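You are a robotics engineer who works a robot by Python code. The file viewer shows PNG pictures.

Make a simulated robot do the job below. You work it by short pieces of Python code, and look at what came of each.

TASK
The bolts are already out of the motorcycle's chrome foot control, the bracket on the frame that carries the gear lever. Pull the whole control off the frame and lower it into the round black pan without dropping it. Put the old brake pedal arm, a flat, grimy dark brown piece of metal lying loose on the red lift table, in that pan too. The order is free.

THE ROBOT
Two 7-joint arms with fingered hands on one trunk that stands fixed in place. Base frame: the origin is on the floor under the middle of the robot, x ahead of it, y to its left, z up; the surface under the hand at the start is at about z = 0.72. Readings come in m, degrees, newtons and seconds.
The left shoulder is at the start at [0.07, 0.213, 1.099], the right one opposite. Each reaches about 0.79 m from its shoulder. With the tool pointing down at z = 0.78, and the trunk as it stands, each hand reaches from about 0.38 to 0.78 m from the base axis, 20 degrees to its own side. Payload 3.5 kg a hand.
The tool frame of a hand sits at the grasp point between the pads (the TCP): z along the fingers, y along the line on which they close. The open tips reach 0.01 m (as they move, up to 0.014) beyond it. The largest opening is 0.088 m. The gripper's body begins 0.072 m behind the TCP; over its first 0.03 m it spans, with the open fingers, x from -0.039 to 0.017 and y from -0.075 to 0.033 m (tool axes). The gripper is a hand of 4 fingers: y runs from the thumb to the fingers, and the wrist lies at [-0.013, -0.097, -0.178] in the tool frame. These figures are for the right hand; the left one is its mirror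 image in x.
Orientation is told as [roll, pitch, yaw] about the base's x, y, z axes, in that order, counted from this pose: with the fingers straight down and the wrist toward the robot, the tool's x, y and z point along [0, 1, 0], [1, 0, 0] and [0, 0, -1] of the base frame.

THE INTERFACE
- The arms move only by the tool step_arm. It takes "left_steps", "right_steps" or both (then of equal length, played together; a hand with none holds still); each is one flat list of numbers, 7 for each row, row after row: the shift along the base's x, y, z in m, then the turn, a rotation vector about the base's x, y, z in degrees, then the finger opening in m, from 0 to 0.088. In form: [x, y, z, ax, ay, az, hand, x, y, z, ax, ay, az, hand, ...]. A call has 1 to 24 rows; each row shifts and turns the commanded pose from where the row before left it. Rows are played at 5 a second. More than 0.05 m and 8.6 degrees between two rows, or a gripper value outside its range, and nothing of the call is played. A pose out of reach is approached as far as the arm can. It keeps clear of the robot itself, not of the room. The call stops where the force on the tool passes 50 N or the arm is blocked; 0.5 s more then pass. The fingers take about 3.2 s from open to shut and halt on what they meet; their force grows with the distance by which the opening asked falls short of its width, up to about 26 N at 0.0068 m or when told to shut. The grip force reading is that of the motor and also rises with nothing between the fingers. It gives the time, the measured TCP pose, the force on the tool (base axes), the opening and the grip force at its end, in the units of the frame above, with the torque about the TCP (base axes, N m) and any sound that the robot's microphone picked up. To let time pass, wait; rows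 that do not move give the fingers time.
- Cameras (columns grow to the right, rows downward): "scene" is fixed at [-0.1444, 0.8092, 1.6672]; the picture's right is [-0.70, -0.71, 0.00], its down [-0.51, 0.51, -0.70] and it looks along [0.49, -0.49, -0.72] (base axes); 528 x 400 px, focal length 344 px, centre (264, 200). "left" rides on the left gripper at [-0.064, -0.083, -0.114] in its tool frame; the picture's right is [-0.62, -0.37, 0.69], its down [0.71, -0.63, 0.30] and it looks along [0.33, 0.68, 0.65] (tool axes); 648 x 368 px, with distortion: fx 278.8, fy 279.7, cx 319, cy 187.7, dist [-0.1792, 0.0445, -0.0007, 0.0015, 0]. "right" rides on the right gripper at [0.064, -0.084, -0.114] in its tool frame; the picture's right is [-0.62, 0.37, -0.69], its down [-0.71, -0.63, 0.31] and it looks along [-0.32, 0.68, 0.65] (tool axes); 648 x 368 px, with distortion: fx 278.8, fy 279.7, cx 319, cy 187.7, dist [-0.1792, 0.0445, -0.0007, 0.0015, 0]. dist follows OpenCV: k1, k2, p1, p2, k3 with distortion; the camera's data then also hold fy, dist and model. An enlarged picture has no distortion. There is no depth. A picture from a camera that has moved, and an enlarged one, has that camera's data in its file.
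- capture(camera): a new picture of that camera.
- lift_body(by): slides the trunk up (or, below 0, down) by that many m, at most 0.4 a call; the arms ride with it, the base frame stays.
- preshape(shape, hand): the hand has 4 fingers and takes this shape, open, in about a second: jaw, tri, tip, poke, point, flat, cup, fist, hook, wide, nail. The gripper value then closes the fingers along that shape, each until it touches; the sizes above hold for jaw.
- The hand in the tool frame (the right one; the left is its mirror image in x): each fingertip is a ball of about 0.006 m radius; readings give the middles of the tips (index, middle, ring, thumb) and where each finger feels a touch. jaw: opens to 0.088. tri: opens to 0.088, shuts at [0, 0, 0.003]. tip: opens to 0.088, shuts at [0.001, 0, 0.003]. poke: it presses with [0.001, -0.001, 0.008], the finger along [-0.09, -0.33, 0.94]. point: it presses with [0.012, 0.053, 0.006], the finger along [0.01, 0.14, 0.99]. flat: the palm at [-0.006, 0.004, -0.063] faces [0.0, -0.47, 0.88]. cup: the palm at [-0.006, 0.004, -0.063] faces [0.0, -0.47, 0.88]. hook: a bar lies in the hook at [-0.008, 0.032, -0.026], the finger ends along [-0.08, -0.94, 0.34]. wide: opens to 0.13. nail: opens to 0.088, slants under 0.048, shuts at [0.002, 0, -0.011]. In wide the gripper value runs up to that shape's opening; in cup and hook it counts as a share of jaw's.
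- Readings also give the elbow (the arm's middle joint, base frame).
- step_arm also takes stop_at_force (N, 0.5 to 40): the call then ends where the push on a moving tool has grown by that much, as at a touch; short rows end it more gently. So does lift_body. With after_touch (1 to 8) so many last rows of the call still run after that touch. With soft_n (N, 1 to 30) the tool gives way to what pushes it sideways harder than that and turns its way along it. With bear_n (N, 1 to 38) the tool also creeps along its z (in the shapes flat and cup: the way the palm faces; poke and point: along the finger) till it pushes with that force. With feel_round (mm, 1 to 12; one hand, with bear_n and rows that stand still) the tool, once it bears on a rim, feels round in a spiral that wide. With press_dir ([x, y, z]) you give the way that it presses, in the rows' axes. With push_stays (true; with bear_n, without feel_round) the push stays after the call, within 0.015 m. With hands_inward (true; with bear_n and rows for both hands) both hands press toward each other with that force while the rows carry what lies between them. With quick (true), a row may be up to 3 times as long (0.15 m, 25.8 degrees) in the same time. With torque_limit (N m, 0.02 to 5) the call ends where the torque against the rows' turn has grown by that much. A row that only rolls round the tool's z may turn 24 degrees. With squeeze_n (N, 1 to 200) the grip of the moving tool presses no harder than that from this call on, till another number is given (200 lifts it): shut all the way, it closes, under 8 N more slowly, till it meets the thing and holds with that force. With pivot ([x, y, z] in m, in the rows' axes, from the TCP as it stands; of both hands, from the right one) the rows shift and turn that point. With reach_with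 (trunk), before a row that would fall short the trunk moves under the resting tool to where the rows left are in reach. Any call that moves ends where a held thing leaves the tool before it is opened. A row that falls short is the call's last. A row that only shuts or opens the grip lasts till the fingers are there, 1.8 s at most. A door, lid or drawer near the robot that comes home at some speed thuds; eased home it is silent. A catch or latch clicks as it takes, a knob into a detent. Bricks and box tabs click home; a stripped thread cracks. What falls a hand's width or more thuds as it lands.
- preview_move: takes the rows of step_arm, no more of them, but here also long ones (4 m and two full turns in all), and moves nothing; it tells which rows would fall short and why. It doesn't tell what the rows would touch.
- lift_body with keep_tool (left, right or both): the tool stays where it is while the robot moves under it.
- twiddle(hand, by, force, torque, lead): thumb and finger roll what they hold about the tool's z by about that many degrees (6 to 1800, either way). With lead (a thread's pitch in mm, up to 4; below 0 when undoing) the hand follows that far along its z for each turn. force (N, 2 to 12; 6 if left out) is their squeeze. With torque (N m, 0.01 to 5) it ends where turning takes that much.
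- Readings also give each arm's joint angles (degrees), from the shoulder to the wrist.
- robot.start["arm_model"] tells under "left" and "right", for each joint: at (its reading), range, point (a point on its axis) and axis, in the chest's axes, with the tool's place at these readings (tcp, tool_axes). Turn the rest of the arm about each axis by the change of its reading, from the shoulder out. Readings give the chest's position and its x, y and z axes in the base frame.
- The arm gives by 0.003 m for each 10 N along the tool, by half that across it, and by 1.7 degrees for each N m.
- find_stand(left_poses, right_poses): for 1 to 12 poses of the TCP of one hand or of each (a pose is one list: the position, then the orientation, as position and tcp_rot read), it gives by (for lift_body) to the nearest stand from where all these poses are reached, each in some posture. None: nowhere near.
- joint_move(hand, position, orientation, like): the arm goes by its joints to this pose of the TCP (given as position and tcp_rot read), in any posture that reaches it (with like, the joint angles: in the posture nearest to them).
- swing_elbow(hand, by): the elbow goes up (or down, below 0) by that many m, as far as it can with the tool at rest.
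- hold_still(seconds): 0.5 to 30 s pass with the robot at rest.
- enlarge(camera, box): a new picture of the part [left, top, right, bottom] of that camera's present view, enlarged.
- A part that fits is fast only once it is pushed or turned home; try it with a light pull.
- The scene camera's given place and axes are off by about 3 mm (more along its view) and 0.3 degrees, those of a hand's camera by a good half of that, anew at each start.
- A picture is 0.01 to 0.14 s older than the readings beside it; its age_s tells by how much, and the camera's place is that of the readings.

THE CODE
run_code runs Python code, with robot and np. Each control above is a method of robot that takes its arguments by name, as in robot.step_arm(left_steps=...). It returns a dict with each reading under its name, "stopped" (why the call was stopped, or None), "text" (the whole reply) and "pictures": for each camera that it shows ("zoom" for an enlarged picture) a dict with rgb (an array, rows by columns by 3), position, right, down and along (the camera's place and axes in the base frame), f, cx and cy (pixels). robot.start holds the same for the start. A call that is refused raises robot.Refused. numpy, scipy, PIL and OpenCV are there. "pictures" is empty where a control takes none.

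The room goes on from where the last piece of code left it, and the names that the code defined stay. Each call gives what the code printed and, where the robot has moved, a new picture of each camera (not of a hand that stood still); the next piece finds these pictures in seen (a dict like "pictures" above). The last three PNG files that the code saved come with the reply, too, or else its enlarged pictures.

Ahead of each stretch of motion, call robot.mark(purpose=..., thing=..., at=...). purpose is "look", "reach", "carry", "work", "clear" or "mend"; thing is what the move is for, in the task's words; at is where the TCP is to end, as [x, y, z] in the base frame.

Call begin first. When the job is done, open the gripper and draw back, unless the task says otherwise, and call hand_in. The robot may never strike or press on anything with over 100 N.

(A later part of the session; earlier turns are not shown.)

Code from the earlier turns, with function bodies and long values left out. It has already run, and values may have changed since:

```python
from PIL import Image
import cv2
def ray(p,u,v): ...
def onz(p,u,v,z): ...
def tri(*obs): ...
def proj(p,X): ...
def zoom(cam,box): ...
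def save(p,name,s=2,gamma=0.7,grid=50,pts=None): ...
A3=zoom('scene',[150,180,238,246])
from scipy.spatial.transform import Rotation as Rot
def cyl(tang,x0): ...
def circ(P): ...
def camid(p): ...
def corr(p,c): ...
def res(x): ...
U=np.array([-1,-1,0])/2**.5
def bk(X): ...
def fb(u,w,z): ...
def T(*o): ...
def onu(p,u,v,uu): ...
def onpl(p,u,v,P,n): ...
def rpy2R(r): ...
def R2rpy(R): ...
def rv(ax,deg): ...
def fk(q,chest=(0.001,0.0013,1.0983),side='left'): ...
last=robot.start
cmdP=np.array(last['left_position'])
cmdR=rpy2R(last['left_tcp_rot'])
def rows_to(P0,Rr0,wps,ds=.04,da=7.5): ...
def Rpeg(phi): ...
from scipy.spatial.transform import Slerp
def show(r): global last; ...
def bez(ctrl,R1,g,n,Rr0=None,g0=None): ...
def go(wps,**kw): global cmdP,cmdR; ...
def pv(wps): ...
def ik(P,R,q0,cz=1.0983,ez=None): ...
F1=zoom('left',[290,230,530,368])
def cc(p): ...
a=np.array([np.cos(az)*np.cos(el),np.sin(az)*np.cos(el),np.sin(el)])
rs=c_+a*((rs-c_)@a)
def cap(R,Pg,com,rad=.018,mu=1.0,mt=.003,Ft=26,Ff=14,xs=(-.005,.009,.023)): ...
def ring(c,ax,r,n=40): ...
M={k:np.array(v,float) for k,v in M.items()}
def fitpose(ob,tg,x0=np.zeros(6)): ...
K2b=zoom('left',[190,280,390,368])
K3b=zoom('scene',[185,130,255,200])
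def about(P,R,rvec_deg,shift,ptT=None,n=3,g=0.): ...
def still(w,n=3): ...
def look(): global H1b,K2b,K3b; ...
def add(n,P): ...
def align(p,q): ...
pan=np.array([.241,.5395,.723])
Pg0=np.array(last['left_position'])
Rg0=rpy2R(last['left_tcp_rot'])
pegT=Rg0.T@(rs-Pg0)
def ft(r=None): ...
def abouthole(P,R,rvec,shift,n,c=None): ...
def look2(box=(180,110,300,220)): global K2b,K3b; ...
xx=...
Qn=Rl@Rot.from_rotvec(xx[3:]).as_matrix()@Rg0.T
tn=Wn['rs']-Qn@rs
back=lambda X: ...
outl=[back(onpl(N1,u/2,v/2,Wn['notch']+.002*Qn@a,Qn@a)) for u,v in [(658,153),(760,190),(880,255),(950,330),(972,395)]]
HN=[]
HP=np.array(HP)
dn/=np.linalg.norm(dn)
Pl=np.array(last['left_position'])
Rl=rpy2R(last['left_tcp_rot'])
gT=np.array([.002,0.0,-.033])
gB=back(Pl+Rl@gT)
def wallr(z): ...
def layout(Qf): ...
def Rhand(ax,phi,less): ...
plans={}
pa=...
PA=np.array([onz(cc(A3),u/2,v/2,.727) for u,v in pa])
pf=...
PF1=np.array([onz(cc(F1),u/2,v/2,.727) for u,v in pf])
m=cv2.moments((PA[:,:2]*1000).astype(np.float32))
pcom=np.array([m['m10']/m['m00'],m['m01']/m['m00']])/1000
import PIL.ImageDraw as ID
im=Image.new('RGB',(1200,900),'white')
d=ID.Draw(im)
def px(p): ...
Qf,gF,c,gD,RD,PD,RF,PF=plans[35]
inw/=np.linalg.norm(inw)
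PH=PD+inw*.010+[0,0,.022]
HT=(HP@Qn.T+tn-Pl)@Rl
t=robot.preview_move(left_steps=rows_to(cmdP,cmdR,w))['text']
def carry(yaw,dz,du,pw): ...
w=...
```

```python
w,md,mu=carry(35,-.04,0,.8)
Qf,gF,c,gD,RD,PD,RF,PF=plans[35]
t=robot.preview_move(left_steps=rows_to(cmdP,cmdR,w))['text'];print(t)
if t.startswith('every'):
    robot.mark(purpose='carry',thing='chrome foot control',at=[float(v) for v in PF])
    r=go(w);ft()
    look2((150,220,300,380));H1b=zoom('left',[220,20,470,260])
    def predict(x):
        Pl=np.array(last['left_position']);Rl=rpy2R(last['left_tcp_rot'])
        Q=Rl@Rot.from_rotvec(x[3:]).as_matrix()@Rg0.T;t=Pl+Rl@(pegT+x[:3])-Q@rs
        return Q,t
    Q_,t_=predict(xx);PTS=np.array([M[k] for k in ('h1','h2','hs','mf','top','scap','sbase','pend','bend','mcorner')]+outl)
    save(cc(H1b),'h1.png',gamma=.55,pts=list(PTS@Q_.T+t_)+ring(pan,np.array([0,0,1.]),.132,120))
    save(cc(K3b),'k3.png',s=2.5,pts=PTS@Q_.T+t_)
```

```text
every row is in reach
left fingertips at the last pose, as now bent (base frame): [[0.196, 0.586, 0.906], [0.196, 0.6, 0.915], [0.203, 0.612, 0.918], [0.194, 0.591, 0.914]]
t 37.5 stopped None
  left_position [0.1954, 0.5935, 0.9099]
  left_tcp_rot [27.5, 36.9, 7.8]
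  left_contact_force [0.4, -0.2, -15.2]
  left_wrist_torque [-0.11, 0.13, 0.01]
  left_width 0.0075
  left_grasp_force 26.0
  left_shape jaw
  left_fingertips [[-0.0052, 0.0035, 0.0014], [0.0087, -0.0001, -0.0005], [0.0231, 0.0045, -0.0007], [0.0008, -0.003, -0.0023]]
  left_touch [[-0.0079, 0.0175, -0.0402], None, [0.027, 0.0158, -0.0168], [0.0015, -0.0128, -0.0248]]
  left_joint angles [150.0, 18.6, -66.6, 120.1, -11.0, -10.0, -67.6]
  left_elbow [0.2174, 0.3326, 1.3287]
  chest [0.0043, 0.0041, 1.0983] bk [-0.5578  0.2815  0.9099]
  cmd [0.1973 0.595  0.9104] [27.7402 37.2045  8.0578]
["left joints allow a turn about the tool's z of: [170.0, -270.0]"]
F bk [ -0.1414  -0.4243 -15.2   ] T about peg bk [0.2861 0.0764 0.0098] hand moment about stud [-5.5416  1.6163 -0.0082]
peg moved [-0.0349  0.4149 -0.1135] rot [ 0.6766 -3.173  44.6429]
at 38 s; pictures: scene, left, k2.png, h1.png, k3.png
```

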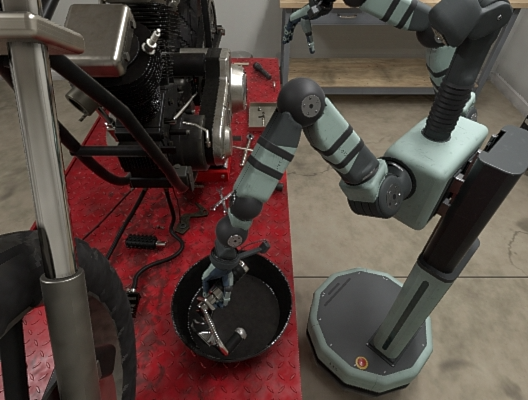

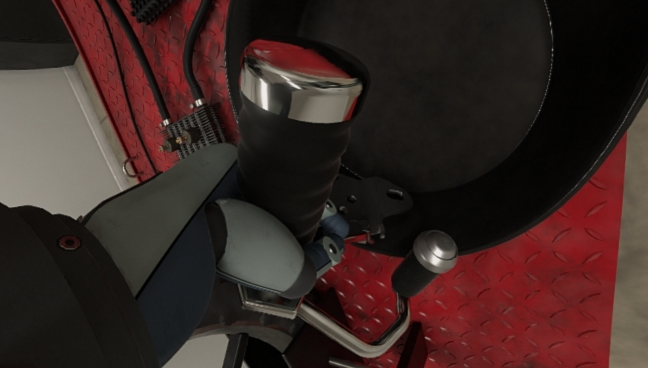

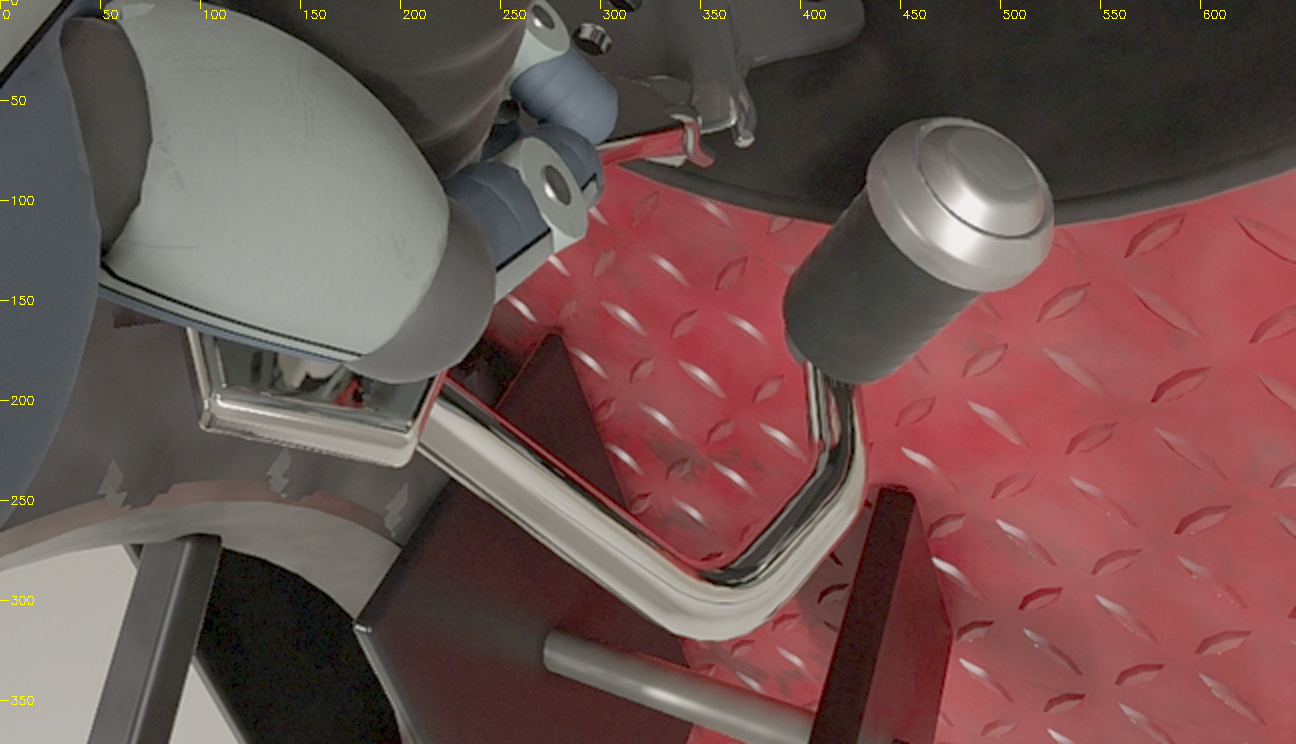

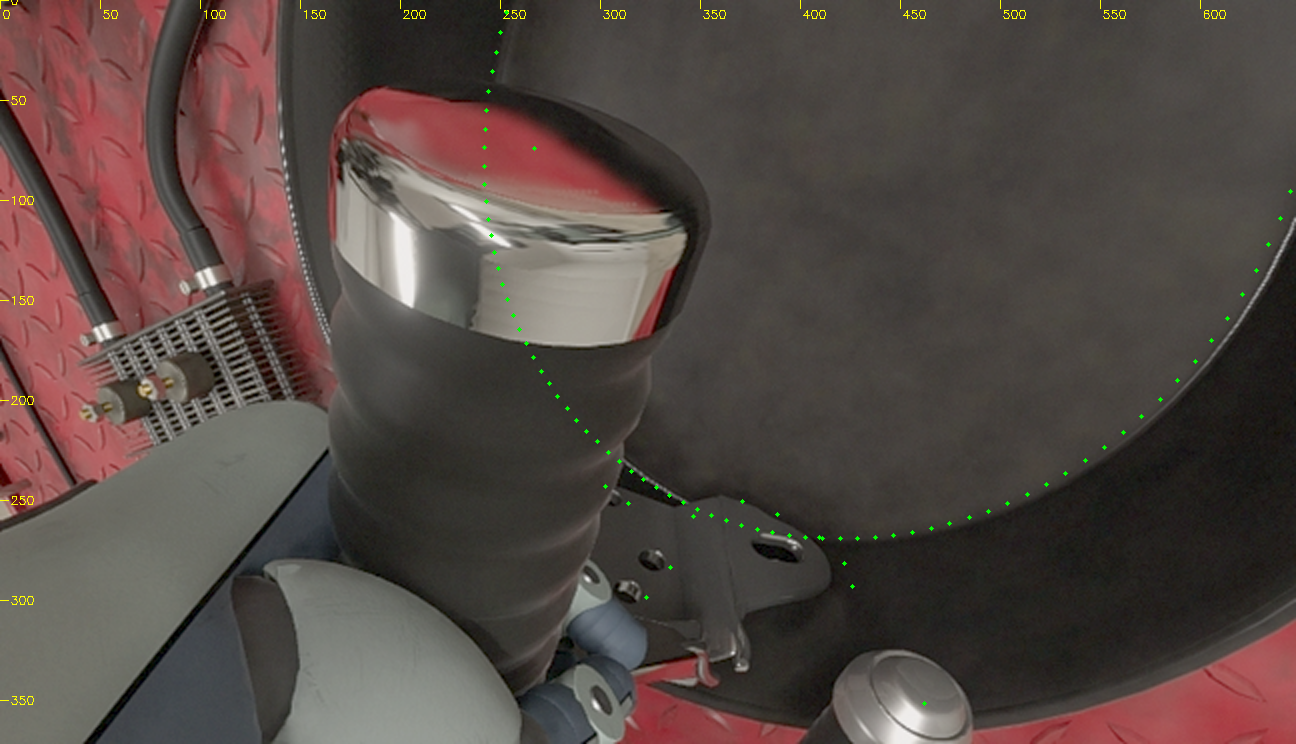

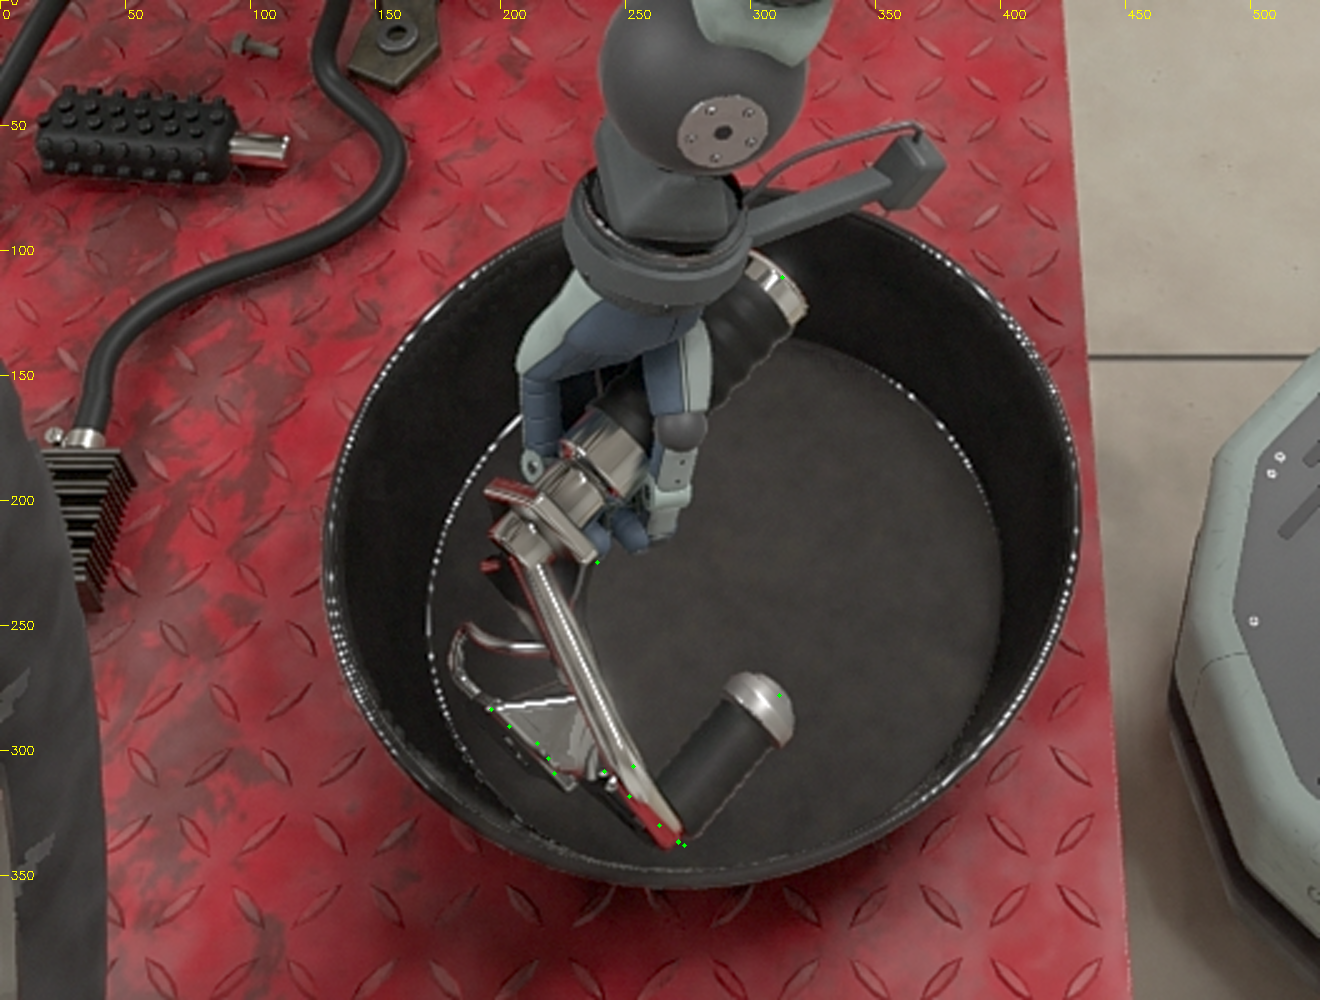

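```python
ob2=[('top',K2b,405/2,450/2),('scap',K2b,977/2,185/2),('bend',K2b,718/2,602/2),('h1',H1b,628/2,591/2),('h2',H1b,651/2,560/2),('hs',H1b,611/2,496/2),('mf',H1b,677/2,508/2),('pend',H1b,530/2,162/2),
('top',K3b,590/2.5,558/2.5),('scap',K3b,768/2.5,697/2.5),('loop',K3b,462/2.5,632/2.5),('bend',K3b,625/2.5,762/2.5)]
xx,Wn=fitpose(ob2,[(K3b,790/2.5,335/2.5),(K3b,720/2.5,403/2.5),(K3b,592/2.5,405/2.5),(H1b,332/2,345/2),(H1b,330/2,505/2),(H1b,652/2,380/2),(H1b,578/2,590/2)],x0=xx)
Qn,tn=predict(xx)
Pl=np.array(last['left_position']);Rl=rpy2R(last['left_tcp_rot'])
for z in (.72,.723,.726): print(z,circ(np.array([onz(cc(H1b),u/2,v/2,z) for u,v in [(518,5),(505,80),(625,462),(685,502),(860,541),(1000,517),(1130,440),(1230,330),(1294,222)]])),circ(np.array([onz(cc(K3b),u/2.5,v/2.5,z) for u,v in [(490,443),(440,540),(428,630),(470,750),(912,397),(970,475),(1001,590),(810,341)]])))
X=HP@Qn.T+tn
for i in range(8): print(HN[i],X[i],np.linalg.norm(X[i,:2]-pan[:2]).round(4))
gB=Qn.T@(Pl+Rl@gT-tn)
Qarc=align(Qn@dn,np.array([0,0,-1.]));Qf=Qarc@Qn;gF,clr=layout(Qf);c=gF+Qf@(HP[3]-gB)
print('contact target',c,clr,'move',c-X[3])
RF=Rhand(Qf@a,52,5);PF=gF-RF@gT
cam=PF+RF@[-.064,-.083,-.114];print('cam',np.linalg.norm(cam[:2]-pan[:2]),cam[2],PF,R2rpy(RF))
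print('hand rot',np.degrees(Rot.from_matrix(cmdR.T@RF).as_rotvec()),'rel final',np.degrees(Rot.from_matrix(RF.T@Qf@Rg0).as_rotvec()))
```

```text
shift [ 0.0082  0.0008 -0.0069] rot [-39.9498 -32.4649  -3.5929] rms 1.419761338754277
0.72 (array([0.2374, 0.5398]), np.float64(0.1323846126188613), np.float64(0.0008282317125995139)) (array([0.2423, 0.5392]), np.float64(0.13172159440836056), np.float64(0.0008138163401986659))
0.723 (array([0.2368, 0.5392]), np.float64(0.1310516534130739), np.float64(0.0008198923817362427)) (array([0.241, 0.54 ]), np.float64(0.13130421060631284), np.float64(0.0008112376152768685))
0.726 (array([0.2363, 0.5386]), np.float64(0.12971869420729057), np.float64(0.000811553050872991)) (array([0.2398, 0.5409]), np.float64(0.13088682680426672), np.float64(0.0008086588903550761))
mcorner [0.2532 0.661  0.7645] 0.1221
mcorner [0.2529 0.6659 0.7639] 0.127
mfront [0.2182 0.6572 0.7517] 0.1199
tip [0.2055 0.6413 0.7472] 0.1078
tip [0.1916 0.6398 0.7425] 0.1118
tip [0.1737 0.6385 0.741 ] 0.1197
tip [0.161  0.6385 0.747 ] 0.1272
tip [0.1546 0.6392 0.756 ] 0.132
contact target [0.1971 0.6505 0.723 ] 0.005277942031208349 move [-0.0084  0.0092 -0.0242]
cam 0.17682873875619715 0.8477210775434197 [0.2587 0.4985 0.7685] [46.3413 41.4645 28.3418]
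hand rot [12.7956  5.6168 -9.9694] rel final [-20.7469   3.5081  -3.7897]
at 38 s; pictures: none, as the robot has not moved
```

```python
pan=np.array([.2395,.5396,.7225])
gF,clr=layout(Qf);c5=gF+Qf@(HP[5]-gB);mv=c5-X[5];mv[2]=-.022;mv[:2]*=.8;print(mv)
r=go([(cmdP+mv*[1,1,.55],cmdR,0.,2),(cmdP+mv,cmdR,0.,4)],stop_at_force=3.5);ft()
```

```text
[-0.0069  0.0062 -0.022 ]
t 39.6 stopped stopped in row 6 (left hand): the force on the tool changed by as much as was asked; the commanded pose now lies on the row's line, as far along as the tool got
  left_position [0.1887, 0.5989, 0.8919]
  left_tcp_rot [27.6, 37.0, 7.7]
  left_contact_force [0.6, -1.2, -13.0]
  left_wrist_torque [-0.23, 0.18, 0.03]
  left_width 0.0075
  left_grasp_force 25.4
  left_shape jaw
  left_fingertips [[-0.0041, 0.0033, 0.0002], [0.0087, -0.0001, -0.0005], [0.0231, 0.0045, -0.0007], [0.0023, -0.0028, -0.0022]]
  left_touch [[-0.0062, 0.0182, -0.0394], None, [0.0267, 0.0156, -0.0161], [0.0019, -0.0132, -0.0254]]
  left_joint angles [148.3, 21.9, -66.2, 119.3, -11.0, -7.2, -68.2]
  left_elbow [0.2193, 0.3507, 1.3163]
  chest [0.0042, 0.004, 1.0983] bk [-0.5569  0.2901  0.8919]
  cmd [0.1887 0.5989 0.8919] [27.6 37.   7.7]
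["left joints allow a turn about the tool's z of: [170.0, -270.0]", "stopped in row 6 (left hand): the force on the tool changed by as much as was asked; the commanded pose now lies on the row's line, as far along as the tool got"]
F bk [  0.4243  -1.2728 -13.    ] T about peg bk [0.3086 0.2201 0.0458] hand moment about stud [-4.9539  1.2222 -0.3386]
peg moved [-0.034   0.4234 -0.1316] rot [ 0.551  -3.1902 44.4794]
at 40 s; pictures: scene, left
```

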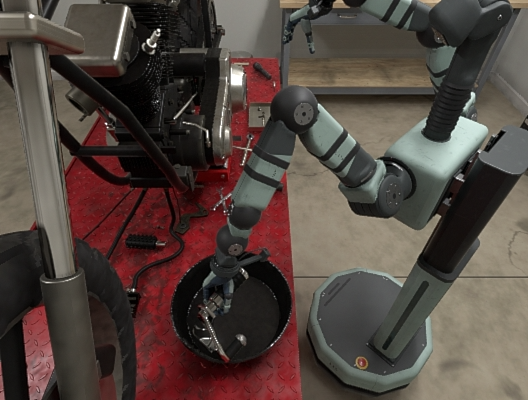

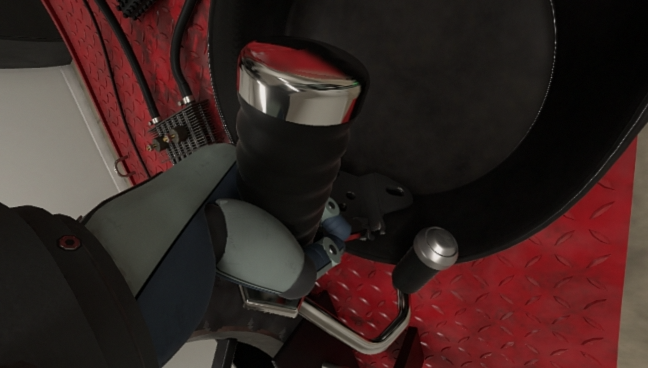

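```python
def arcpath(x,t0,t1,n,RF,press=.0015,anchor=4,zf=None):
    Q0,t_=predict(x);Pl=np.array(last['left_position']);Rl=rpy2R(last['left_tcp_rot'])
    g0=Pl+Rl@gT;gB=Q0.T@(g0-t_);X=HP@Q0.T+t_;z0=X[:,2].min() if zf is None else zf
    rvv=Rot.from_matrix(align(Q0@dn,np.array([0,0,-1.]))).as_rotvec();sl=Slerp([0,1],Rot.from_matrix([Rl,RF]));out=[]
    for i in range(1,n+1):
        s=i/n;t=t0+(t1-t0)*s;Q=Rot.from_rotvec(rvv*t).as_matrix()@Q0
        g=X[anchor]-Q@(HP[anchor]-gB);g[2]=z0-((HP-gB)@Q.T)[:,2].min()-press
        R_=sl(t).as_matrix();out.append((g-R_@gT+(cmdP-Pl),R_@Rl.T@cmdR,0.,1))
    return out
w=arcpath(xx,0,.7,12,RF)
t=robot.preview_move(left_steps=rows_to(cmdP,cmdR,w))['text'];print(t)
for q in w: print(q[0])
if t.startswith('every'):
    r=go(w,stop_at_force=16);ft()
    K2b=zoom('left',[200,200,500,368]);save(K2b,'k2.png',gamma=.5)
    K3b=zoom('scene',(165,235,295,365));save(K3b,'k3.png',s=2.5,gamma=.55)
    H1b=zoom('left',[220,20,470,260]);save(H1b,'h1.png',gamma=.55)
```

```text
every row is in reach
left fingertips at the last pose, as now bent (base frame): [[0.248, 0.512, 0.81], [0.248, 0.522, 0.819], [0.254, 0.535, 0.823], [0.247, 0.514, 0.819]]
[0.1946 0.5904 0.8865]
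[0.2004 0.5821 0.882 ]
[0.206  0.574  0.8772]
[0.2114 0.5662 0.8721]
[0.2167 0.5586 0.8665]
[0.2218 0.5512 0.8604]
[0.2266 0.5442 0.8537]
[0.2312 0.5374 0.8466]
[0.2356 0.531  0.8391]
[0.2397 0.525  0.8311]
[0.2436 0.5194 0.8229]
[0.2471 0.5141 0.8146]
t 45.3 stopped None
  left_position [0.2466, 0.5147, 0.816]
  left_tcp_rot [42.1, 41.0, 23.4]
  left_contact_force [-1.1, -0.7, -6.4]
  left_wrist_torque [0.49, 0.48, 0.2]
  left_width 0.0042
  left_grasp_force 25.7
  left_shape jaw
  left_fingertips [[-0.0068, 0.0015, 0.0014], [0.0091, -0.0009, 0.001], [0.0222, 0.0001, -0.0024], [0.0014, -0.0024, -0.0013]]
  left_touch [[-0.0091, 0.0184, -0.0453], None, None, [-0.0061, -0.0173, -0.0525]]
  left_joint angles [124.4, 8.7, -37.6, 122.9, 6.1, 1.7, -31.7]
  left_elbow [0.3238, 0.2762, 1.2459]
  chest [0.0031, 0.0025, 1.0992] bk [-0.5383  0.1896  0.816 ]
  cmd [0.2471 0.5141 0.8146] [40.3946 40.6829 21.8317]
["left joints allow a turn about the tool's z of: [210.0, -250.0]"]
F bk [ 1.2728  0.2828 -6.4   ] T about peg bk [-0.5508 -0.0395  0.2254] hand moment about stud [-1.0218  0.7164 -0.5083]
peg moved [-0.0171  0.3205 -0.2115] rot [-10.0658  -9.8153  50.4878]
at 45 s; pictures: scene, left, k2.png, k3.png, h1.png
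```

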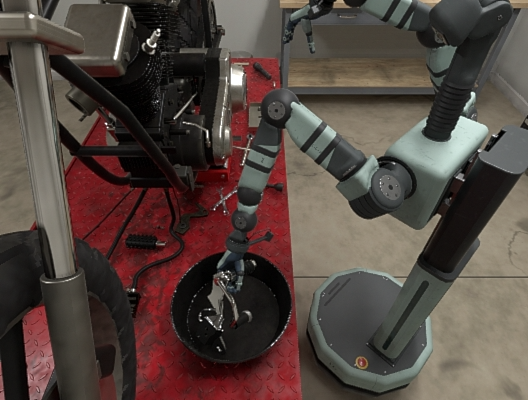

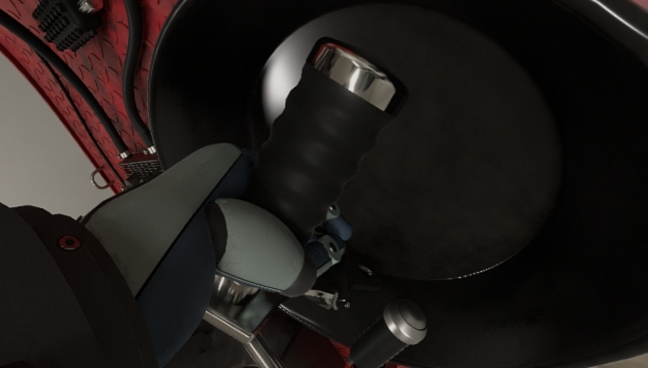

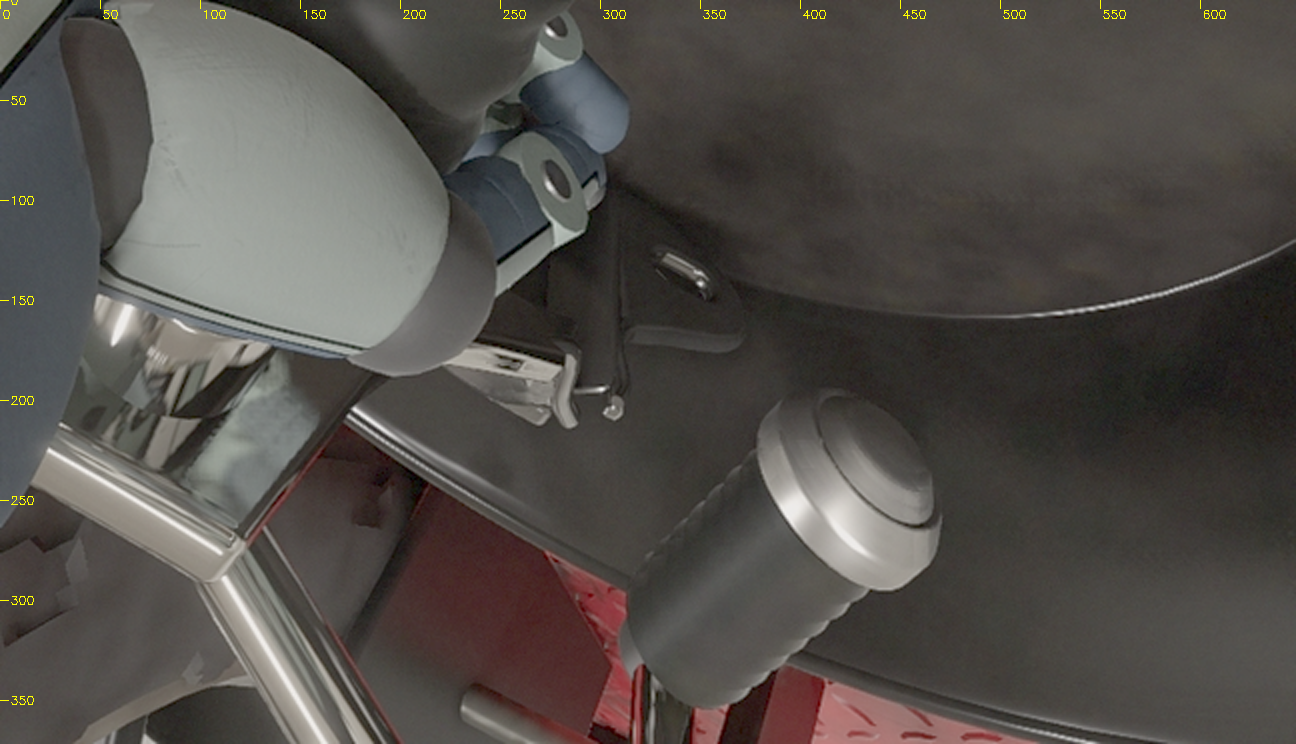

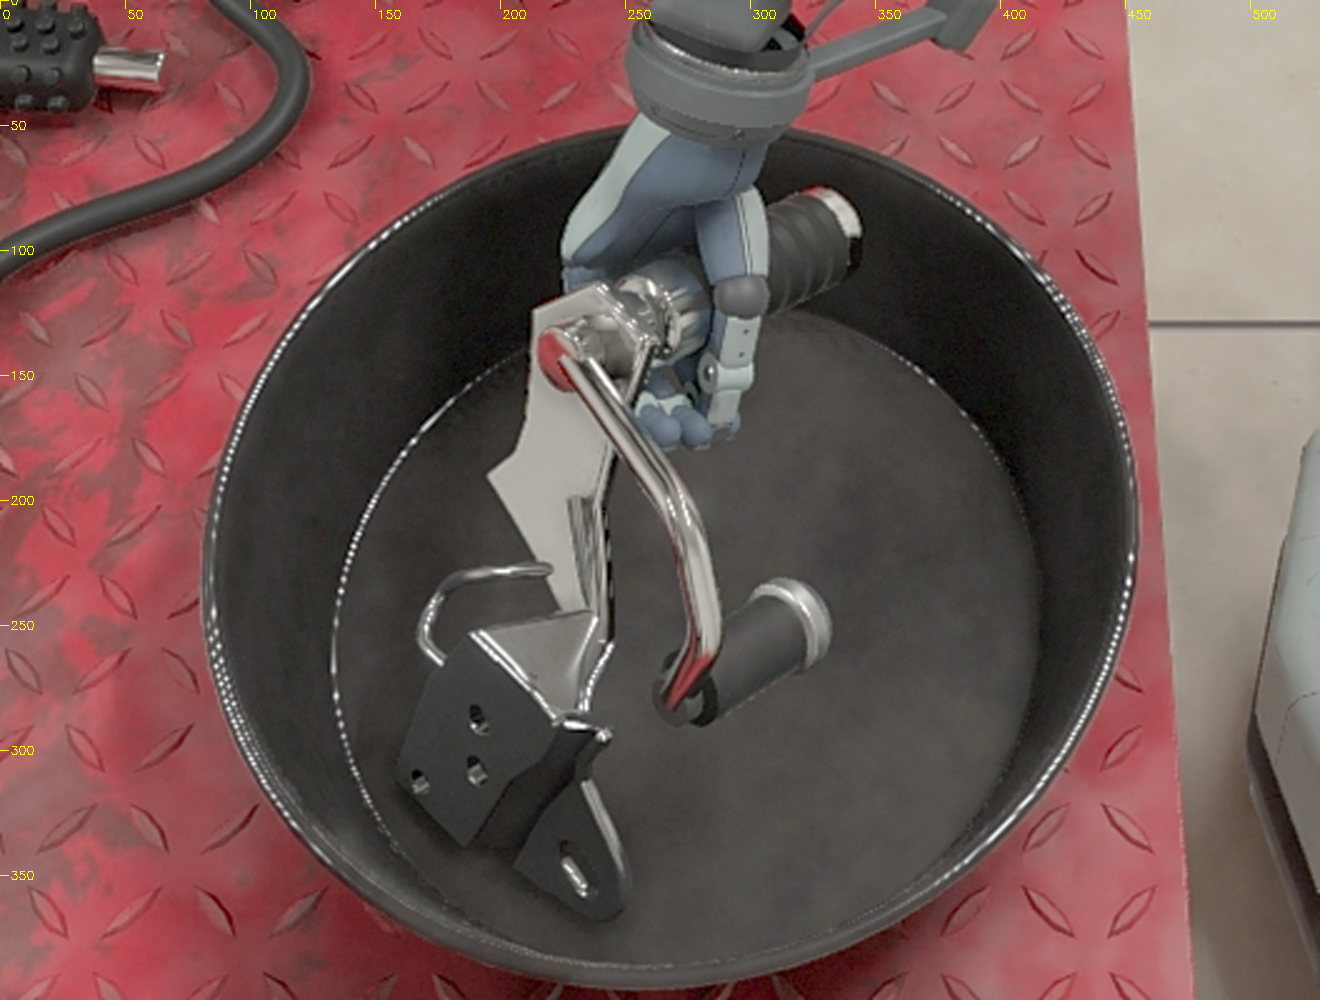

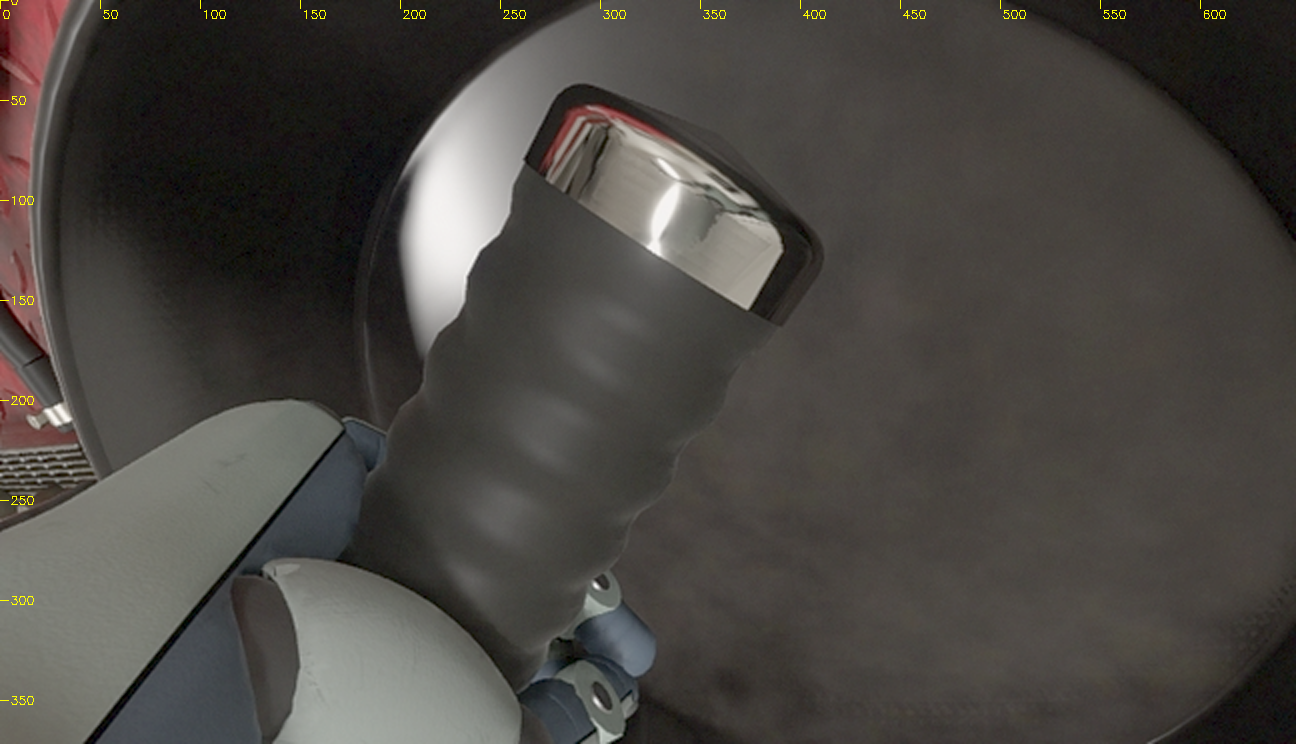

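```python
M['h1i']=M['h1']-.005*a;M['h2i']=M['h2']-.005*a;M['hsi']=M['hs']-.005*a
MT={k:Rg0.T@(v-Pg0) for k,v in M.items()}
ob2=[('top',K2b,225/2,562/2),('scap',K2b,865/2,470/2),('h1i',K3b,478/2.5,718/2.5),('h2i',K3b,476/2.5,770/2.5),('hsi',K3b,418/2.5,781/2.5),('pend',H1b,695/2,165/2),
('loop',K3b,447/2.5,585/2.5),('bend',K3b,680/2.5,497/2.5),('sbase',K3b,682/2.5,690/2.5)]
xx,Wn=fitpose(ob2,[(K3b,772/2.5,205/2.5),(K3b,835/2.5,280/2.5),(H1b,523/2,165/2),(H1b,385/2,440/2),(H1b,780/2,325/2),(H1b,625/2,545/2)],x0=xx)
Qn,tn=predict(xx);Pl=np.array(last['left_position']);Rl=rpy2R(last['left_tcp_rot'])
X=HP@Qn.T+tn
for i in list(range(8))+[12,13,14]: print(HN[i],X[i],np.linalg.norm(X[i,:2]-pan[:2]).round(4))
print(circ(np.array([onz(cc(K3b),u/2.5,v/2.5,.7225) for u,v in [(430,418),(355,540),(333,660),(378,820),(935,382),(1005,470),(1040,620),(810,314)]])))
Qarc=align(Qn@dn,np.array([0,0,-1.]));print('left to turn',np.degrees(Rot.from_matrix(Qarc).as_rotvec()),'axis',Qn@a)
Xf=X[3]+(X-X[3])@Qarc.T
for i in [0,3,12,13,14]: print(HN[i],Xf[i],np.linalg.norm(Xf[i,:2]-pan[:2]).round(4))
cl=wallr(Xf[:,2])-np.linalg.norm(Xf[:,:2]-pan[:2],axis=1);print('wall',cl.min(),HN[cl.argmin()])
```

```text
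shift [ 0.0069 -0.0032 -0.0164] rot [-27.8439  -6.9937  -3.0954] rms 1.4008052636592971
mcorner [0.2575 0.6567 0.7381] 0.1185
mcorner [0.2575 0.6612 0.7403] 0.1229
mfront [0.22   0.6569 0.7386] 0.1189
tip [0.2048 0.6445 0.7313] 0.1104
tip [0.1901 0.6444 0.7318] 0.1158
tip [0.1728 0.6423 0.7363] 0.1224
tip [0.1631 0.6379 0.7454] 0.1245
tip [0.1604 0.6331 0.7551] 0.1225
pend [0.2749 0.4347 0.7904] 0.1107
pend [0.2796 0.4346 0.7904] 0.1124
pend [0.2841 0.434  0.7916] 0.1147
(array([0.2376, 0.5431]), np.float64(0.13227717316087173), np.float64(0.00027328284113025677))
left to turn [12.1558 10.0662  0.    ] axis [-0.0087 -0.8961 -0.4438]
mcorner [0.2581 0.656  0.7313] 0.1179
tip [0.2048 0.6445 0.7313] 0.1104
pend [0.2802 0.4283 0.732 ] 0.1185
pend [0.2848 0.4283 0.7313] 0.1202
pend [0.2895 0.4275 0.7315] 0.1227
wall -0.0011687251026981094 pend
at 45 s; pictures: none, as the robot has not moved
```

```python
pan=np.array([.237,.542,.7225])
gT=np.array([-.003,-.002,-.043])
def handpts(P,R):
    pts=[([-.064,-.083,-.114],.02),([.013,-.097,-.178],.045),([.012,-.055,-.122],.042),([-.006,.028,-.058],.011),([.025,.028,-.058],.011),([-.006,.036,-.03],.009),([.024,.036,-.03],.009),([-.005,.032,.003],.006),([0,-.035,-.04],.011),([0,-.032,.003],.006)]
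    return [(P+R@np.array(p),r) for p,r in pts]
def pandist(p):
    r=np.linalg.norm(p[:2]-pan[:2]);q=np.array([r,p[2]]);A=np.array([.132,.7225]);B=np.array([.162,.802])
    t=np.clip((q-A)@(B-A)/((B-A)@(B-A)),0,1);return min(np.linalg.norm(q-A-t*(B-A))-.003,p[2]-.7225)
af=Qarc@Qn@a
print('hand now',np.degrees(np.arcsin(-Rl[2,0])),np.degrees(np.arctan2(-Rl[2,1],-Rl[2,2])),np.degrees(np.arctan2(-Rl[1,0],-Rl[0,0])),'peg az',np.degrees(np.arctan2(af[1],af[0])))
RF=rv(af,-5)@Qarc@Rl
side=np.cross(af,[0,0,1.]);RF=rv(side,4)@RF
print('hand final',np.degrees(np.arcsin(-RF[2,0])),np.degrees(np.arctan2(-RF[2,1],-RF[2,2])),np.degrees(np.arctan2(-RF[1,0],-RF[0,0])))
w=arcpath(xx,0,1.0,6,RF,press=0,anchor=5)
for q in w: print(q[0],[round(pandist(p)-r,3) for p,r in handpts(q[0],q[1])])
Pe=w[-1][0]+[0,0,-.010];print([round(pandist(p)-r,3) for p,r in handpts(Pe,w[-1][1])])
pv(w+[(Pe,w[-1][1],0.,4)])
```

```text
hand now -30.396255348302535 49.517732863575056 -97.25924267619978 peg az -97.42938857803009
hand final -35.778209065329655 68.95604266385554 -105.8129400152125
[0.2489 0.511  0.8089] [np.float64(0.069), np.float64(0.127), np.float64(0.081), np.float64(0.06), np.float64(0.074), np.float64(0.066), np.float64(0.081), np.float64(0.055), np.float64(0.099), np.float64(0.1)]
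[0.2505 0.5081 0.803 ] [np.float64(0.059), np.float64(0.115), np.float64(0.069), np.float64(0.054), np.float64(0.067), np.float64(0.058), np.float64(0.074), np.float64(0.048), np.float64(0.092), np.float64(0.095)]
[0.2519 0.5055 0.797 ] [np.float64(0.049), np.float64(0.103), np.float64(0.057), np.float64(0.048), np.float64(0.061), np.float64(0.05), np.float64(0.066), np.float64(0.042), np.float64(0.085), np.float64(0.09)]
[0.2532 0.5031 0.7909] [np.float64(0.04), np.float64(0.092), np.float64(0.045), np.float64(0.042), np.float64(0.056), np.float64(0.042), np.float64(0.058), np.float64(0.035), np.float64(0.078), np.float64(0.085)]
[0.2543 0.501  0.7846] [np.float64(0.031), np.float64(0.08), np.float64(0.032), np.float64(0.037), np.float64(0.05), np.float64(0.034), np.float64(0.05), np.float64(0.028), np.float64(0.072), np.float64(0.079)]
[0.2552 0.4992 0.7782] [np.float64(0.023), np.float64(0.069), np.float64(0.02), np.float64(0.032), np.float64(0.045), np.float64(0.025), np.float64(0.042), np.float64(0.022), np.float64(0.066), np.float64(0.073)]
[np.float64(0.015), np.float64(0.06), np.float64(0.01), np.float64(0.028), np.float64(0.041), np.float64(0.015), np.float64(0.032), np.float64(0.012), np.float64(0.062), np.float64(0.063)]
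every row is in reach
left fingertips at the last pose, as now bent (base frame): [[0.254, 0.495, 0.762], [0.256, 0.506, 0.774], [0.262, 0.516, 0.781], [0.256, 0.498, 0.771]]
at 45 s; pictures: scene
```

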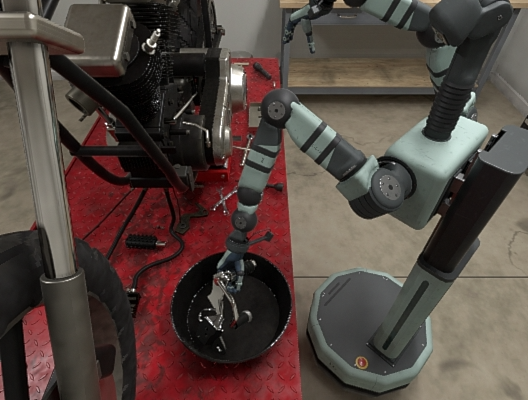

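```python
RF=rv(side,5)@rv(af,-1)@Qarc@Rl
w=arcpath(xx,0,1.0,6,RF,press=0,anchor=5)
Pe=w[-1][0]+[0,-.001,-.013]
r=go(w+[(Pe,w[-1][1],0.,5)],stop_at_force=6.5);ft()
def look3():
    global K2b,K3b,H1b
    K2b=zoom('left',[200,200,500,368]);save(K2b,'k2.png',gamma=.5)
    K3b=zoom('scene',(165,235,295,365));save(K3b,'k3.png',s=2.5,gamma=.55)
    H1b=zoom('left',[220,0,470,240]);save(H1b,'h1.png',gamma=.5)
look3()
```

```text
t 48.5 stopped stopped in row 11 (left hand): the force on the tool changed by as much as was asked; the commanded pose now lies on the row's line, as far along as the tool got
  left_position [0.2563, 0.501, 0.7706]
  left_tcp_rot [59.9, 46.7, 36.3]
  left_contact_force [-2.0, 2.3, -7.2]
  left_wrist_torque [0.53, 0.26, 0.15]
  left_width 0.004
  left_grasp_force 26.0
  left_shape jaw
  left_fingertips [[-0.0052, 0.0018, 0.002], [0.0091, -0.0009, 0.001], [0.0222, 0.0001, -0.0024], [0.0014, -0.0024, -0.0013]]
  left_touch [[-0.0086, 0.018, -0.0457], None, None, [-0.0048, -0.0179, -0.0517]]
  left_joint angles [107.5, 1.3, -28.7, 112.6, 16.5, -8.0, -19.9]
  left_elbow [0.3599, 0.2321, 1.1648]
  chest [0.0032, 0.0025, 1.099] bk [-0.5355  0.173   0.7706]
  cmd [0.2563 0.501  0.7706] [59.9 46.7 36.3]
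["left joints allow a turn about the tool's z of: [230.0, -260.0]", "stopped in row 11 (left hand): the force on the tool changed by as much as was asked; the commanded pose now lies on the row's line, as far along as the tool got"]
F bk [-0.2121  3.0406 -7.2   ] T about peg bk [-0.4074 -0.2523  0.1196] hand moment about stud [-0.7515  1.2326  0.3285]
peg moved [-0.0149  0.3015 -0.2627] rot [-23.9349 -13.9237  49.5063]
at 49 s; pictures: scene, left, k2.png, k3.png, h1.png
```

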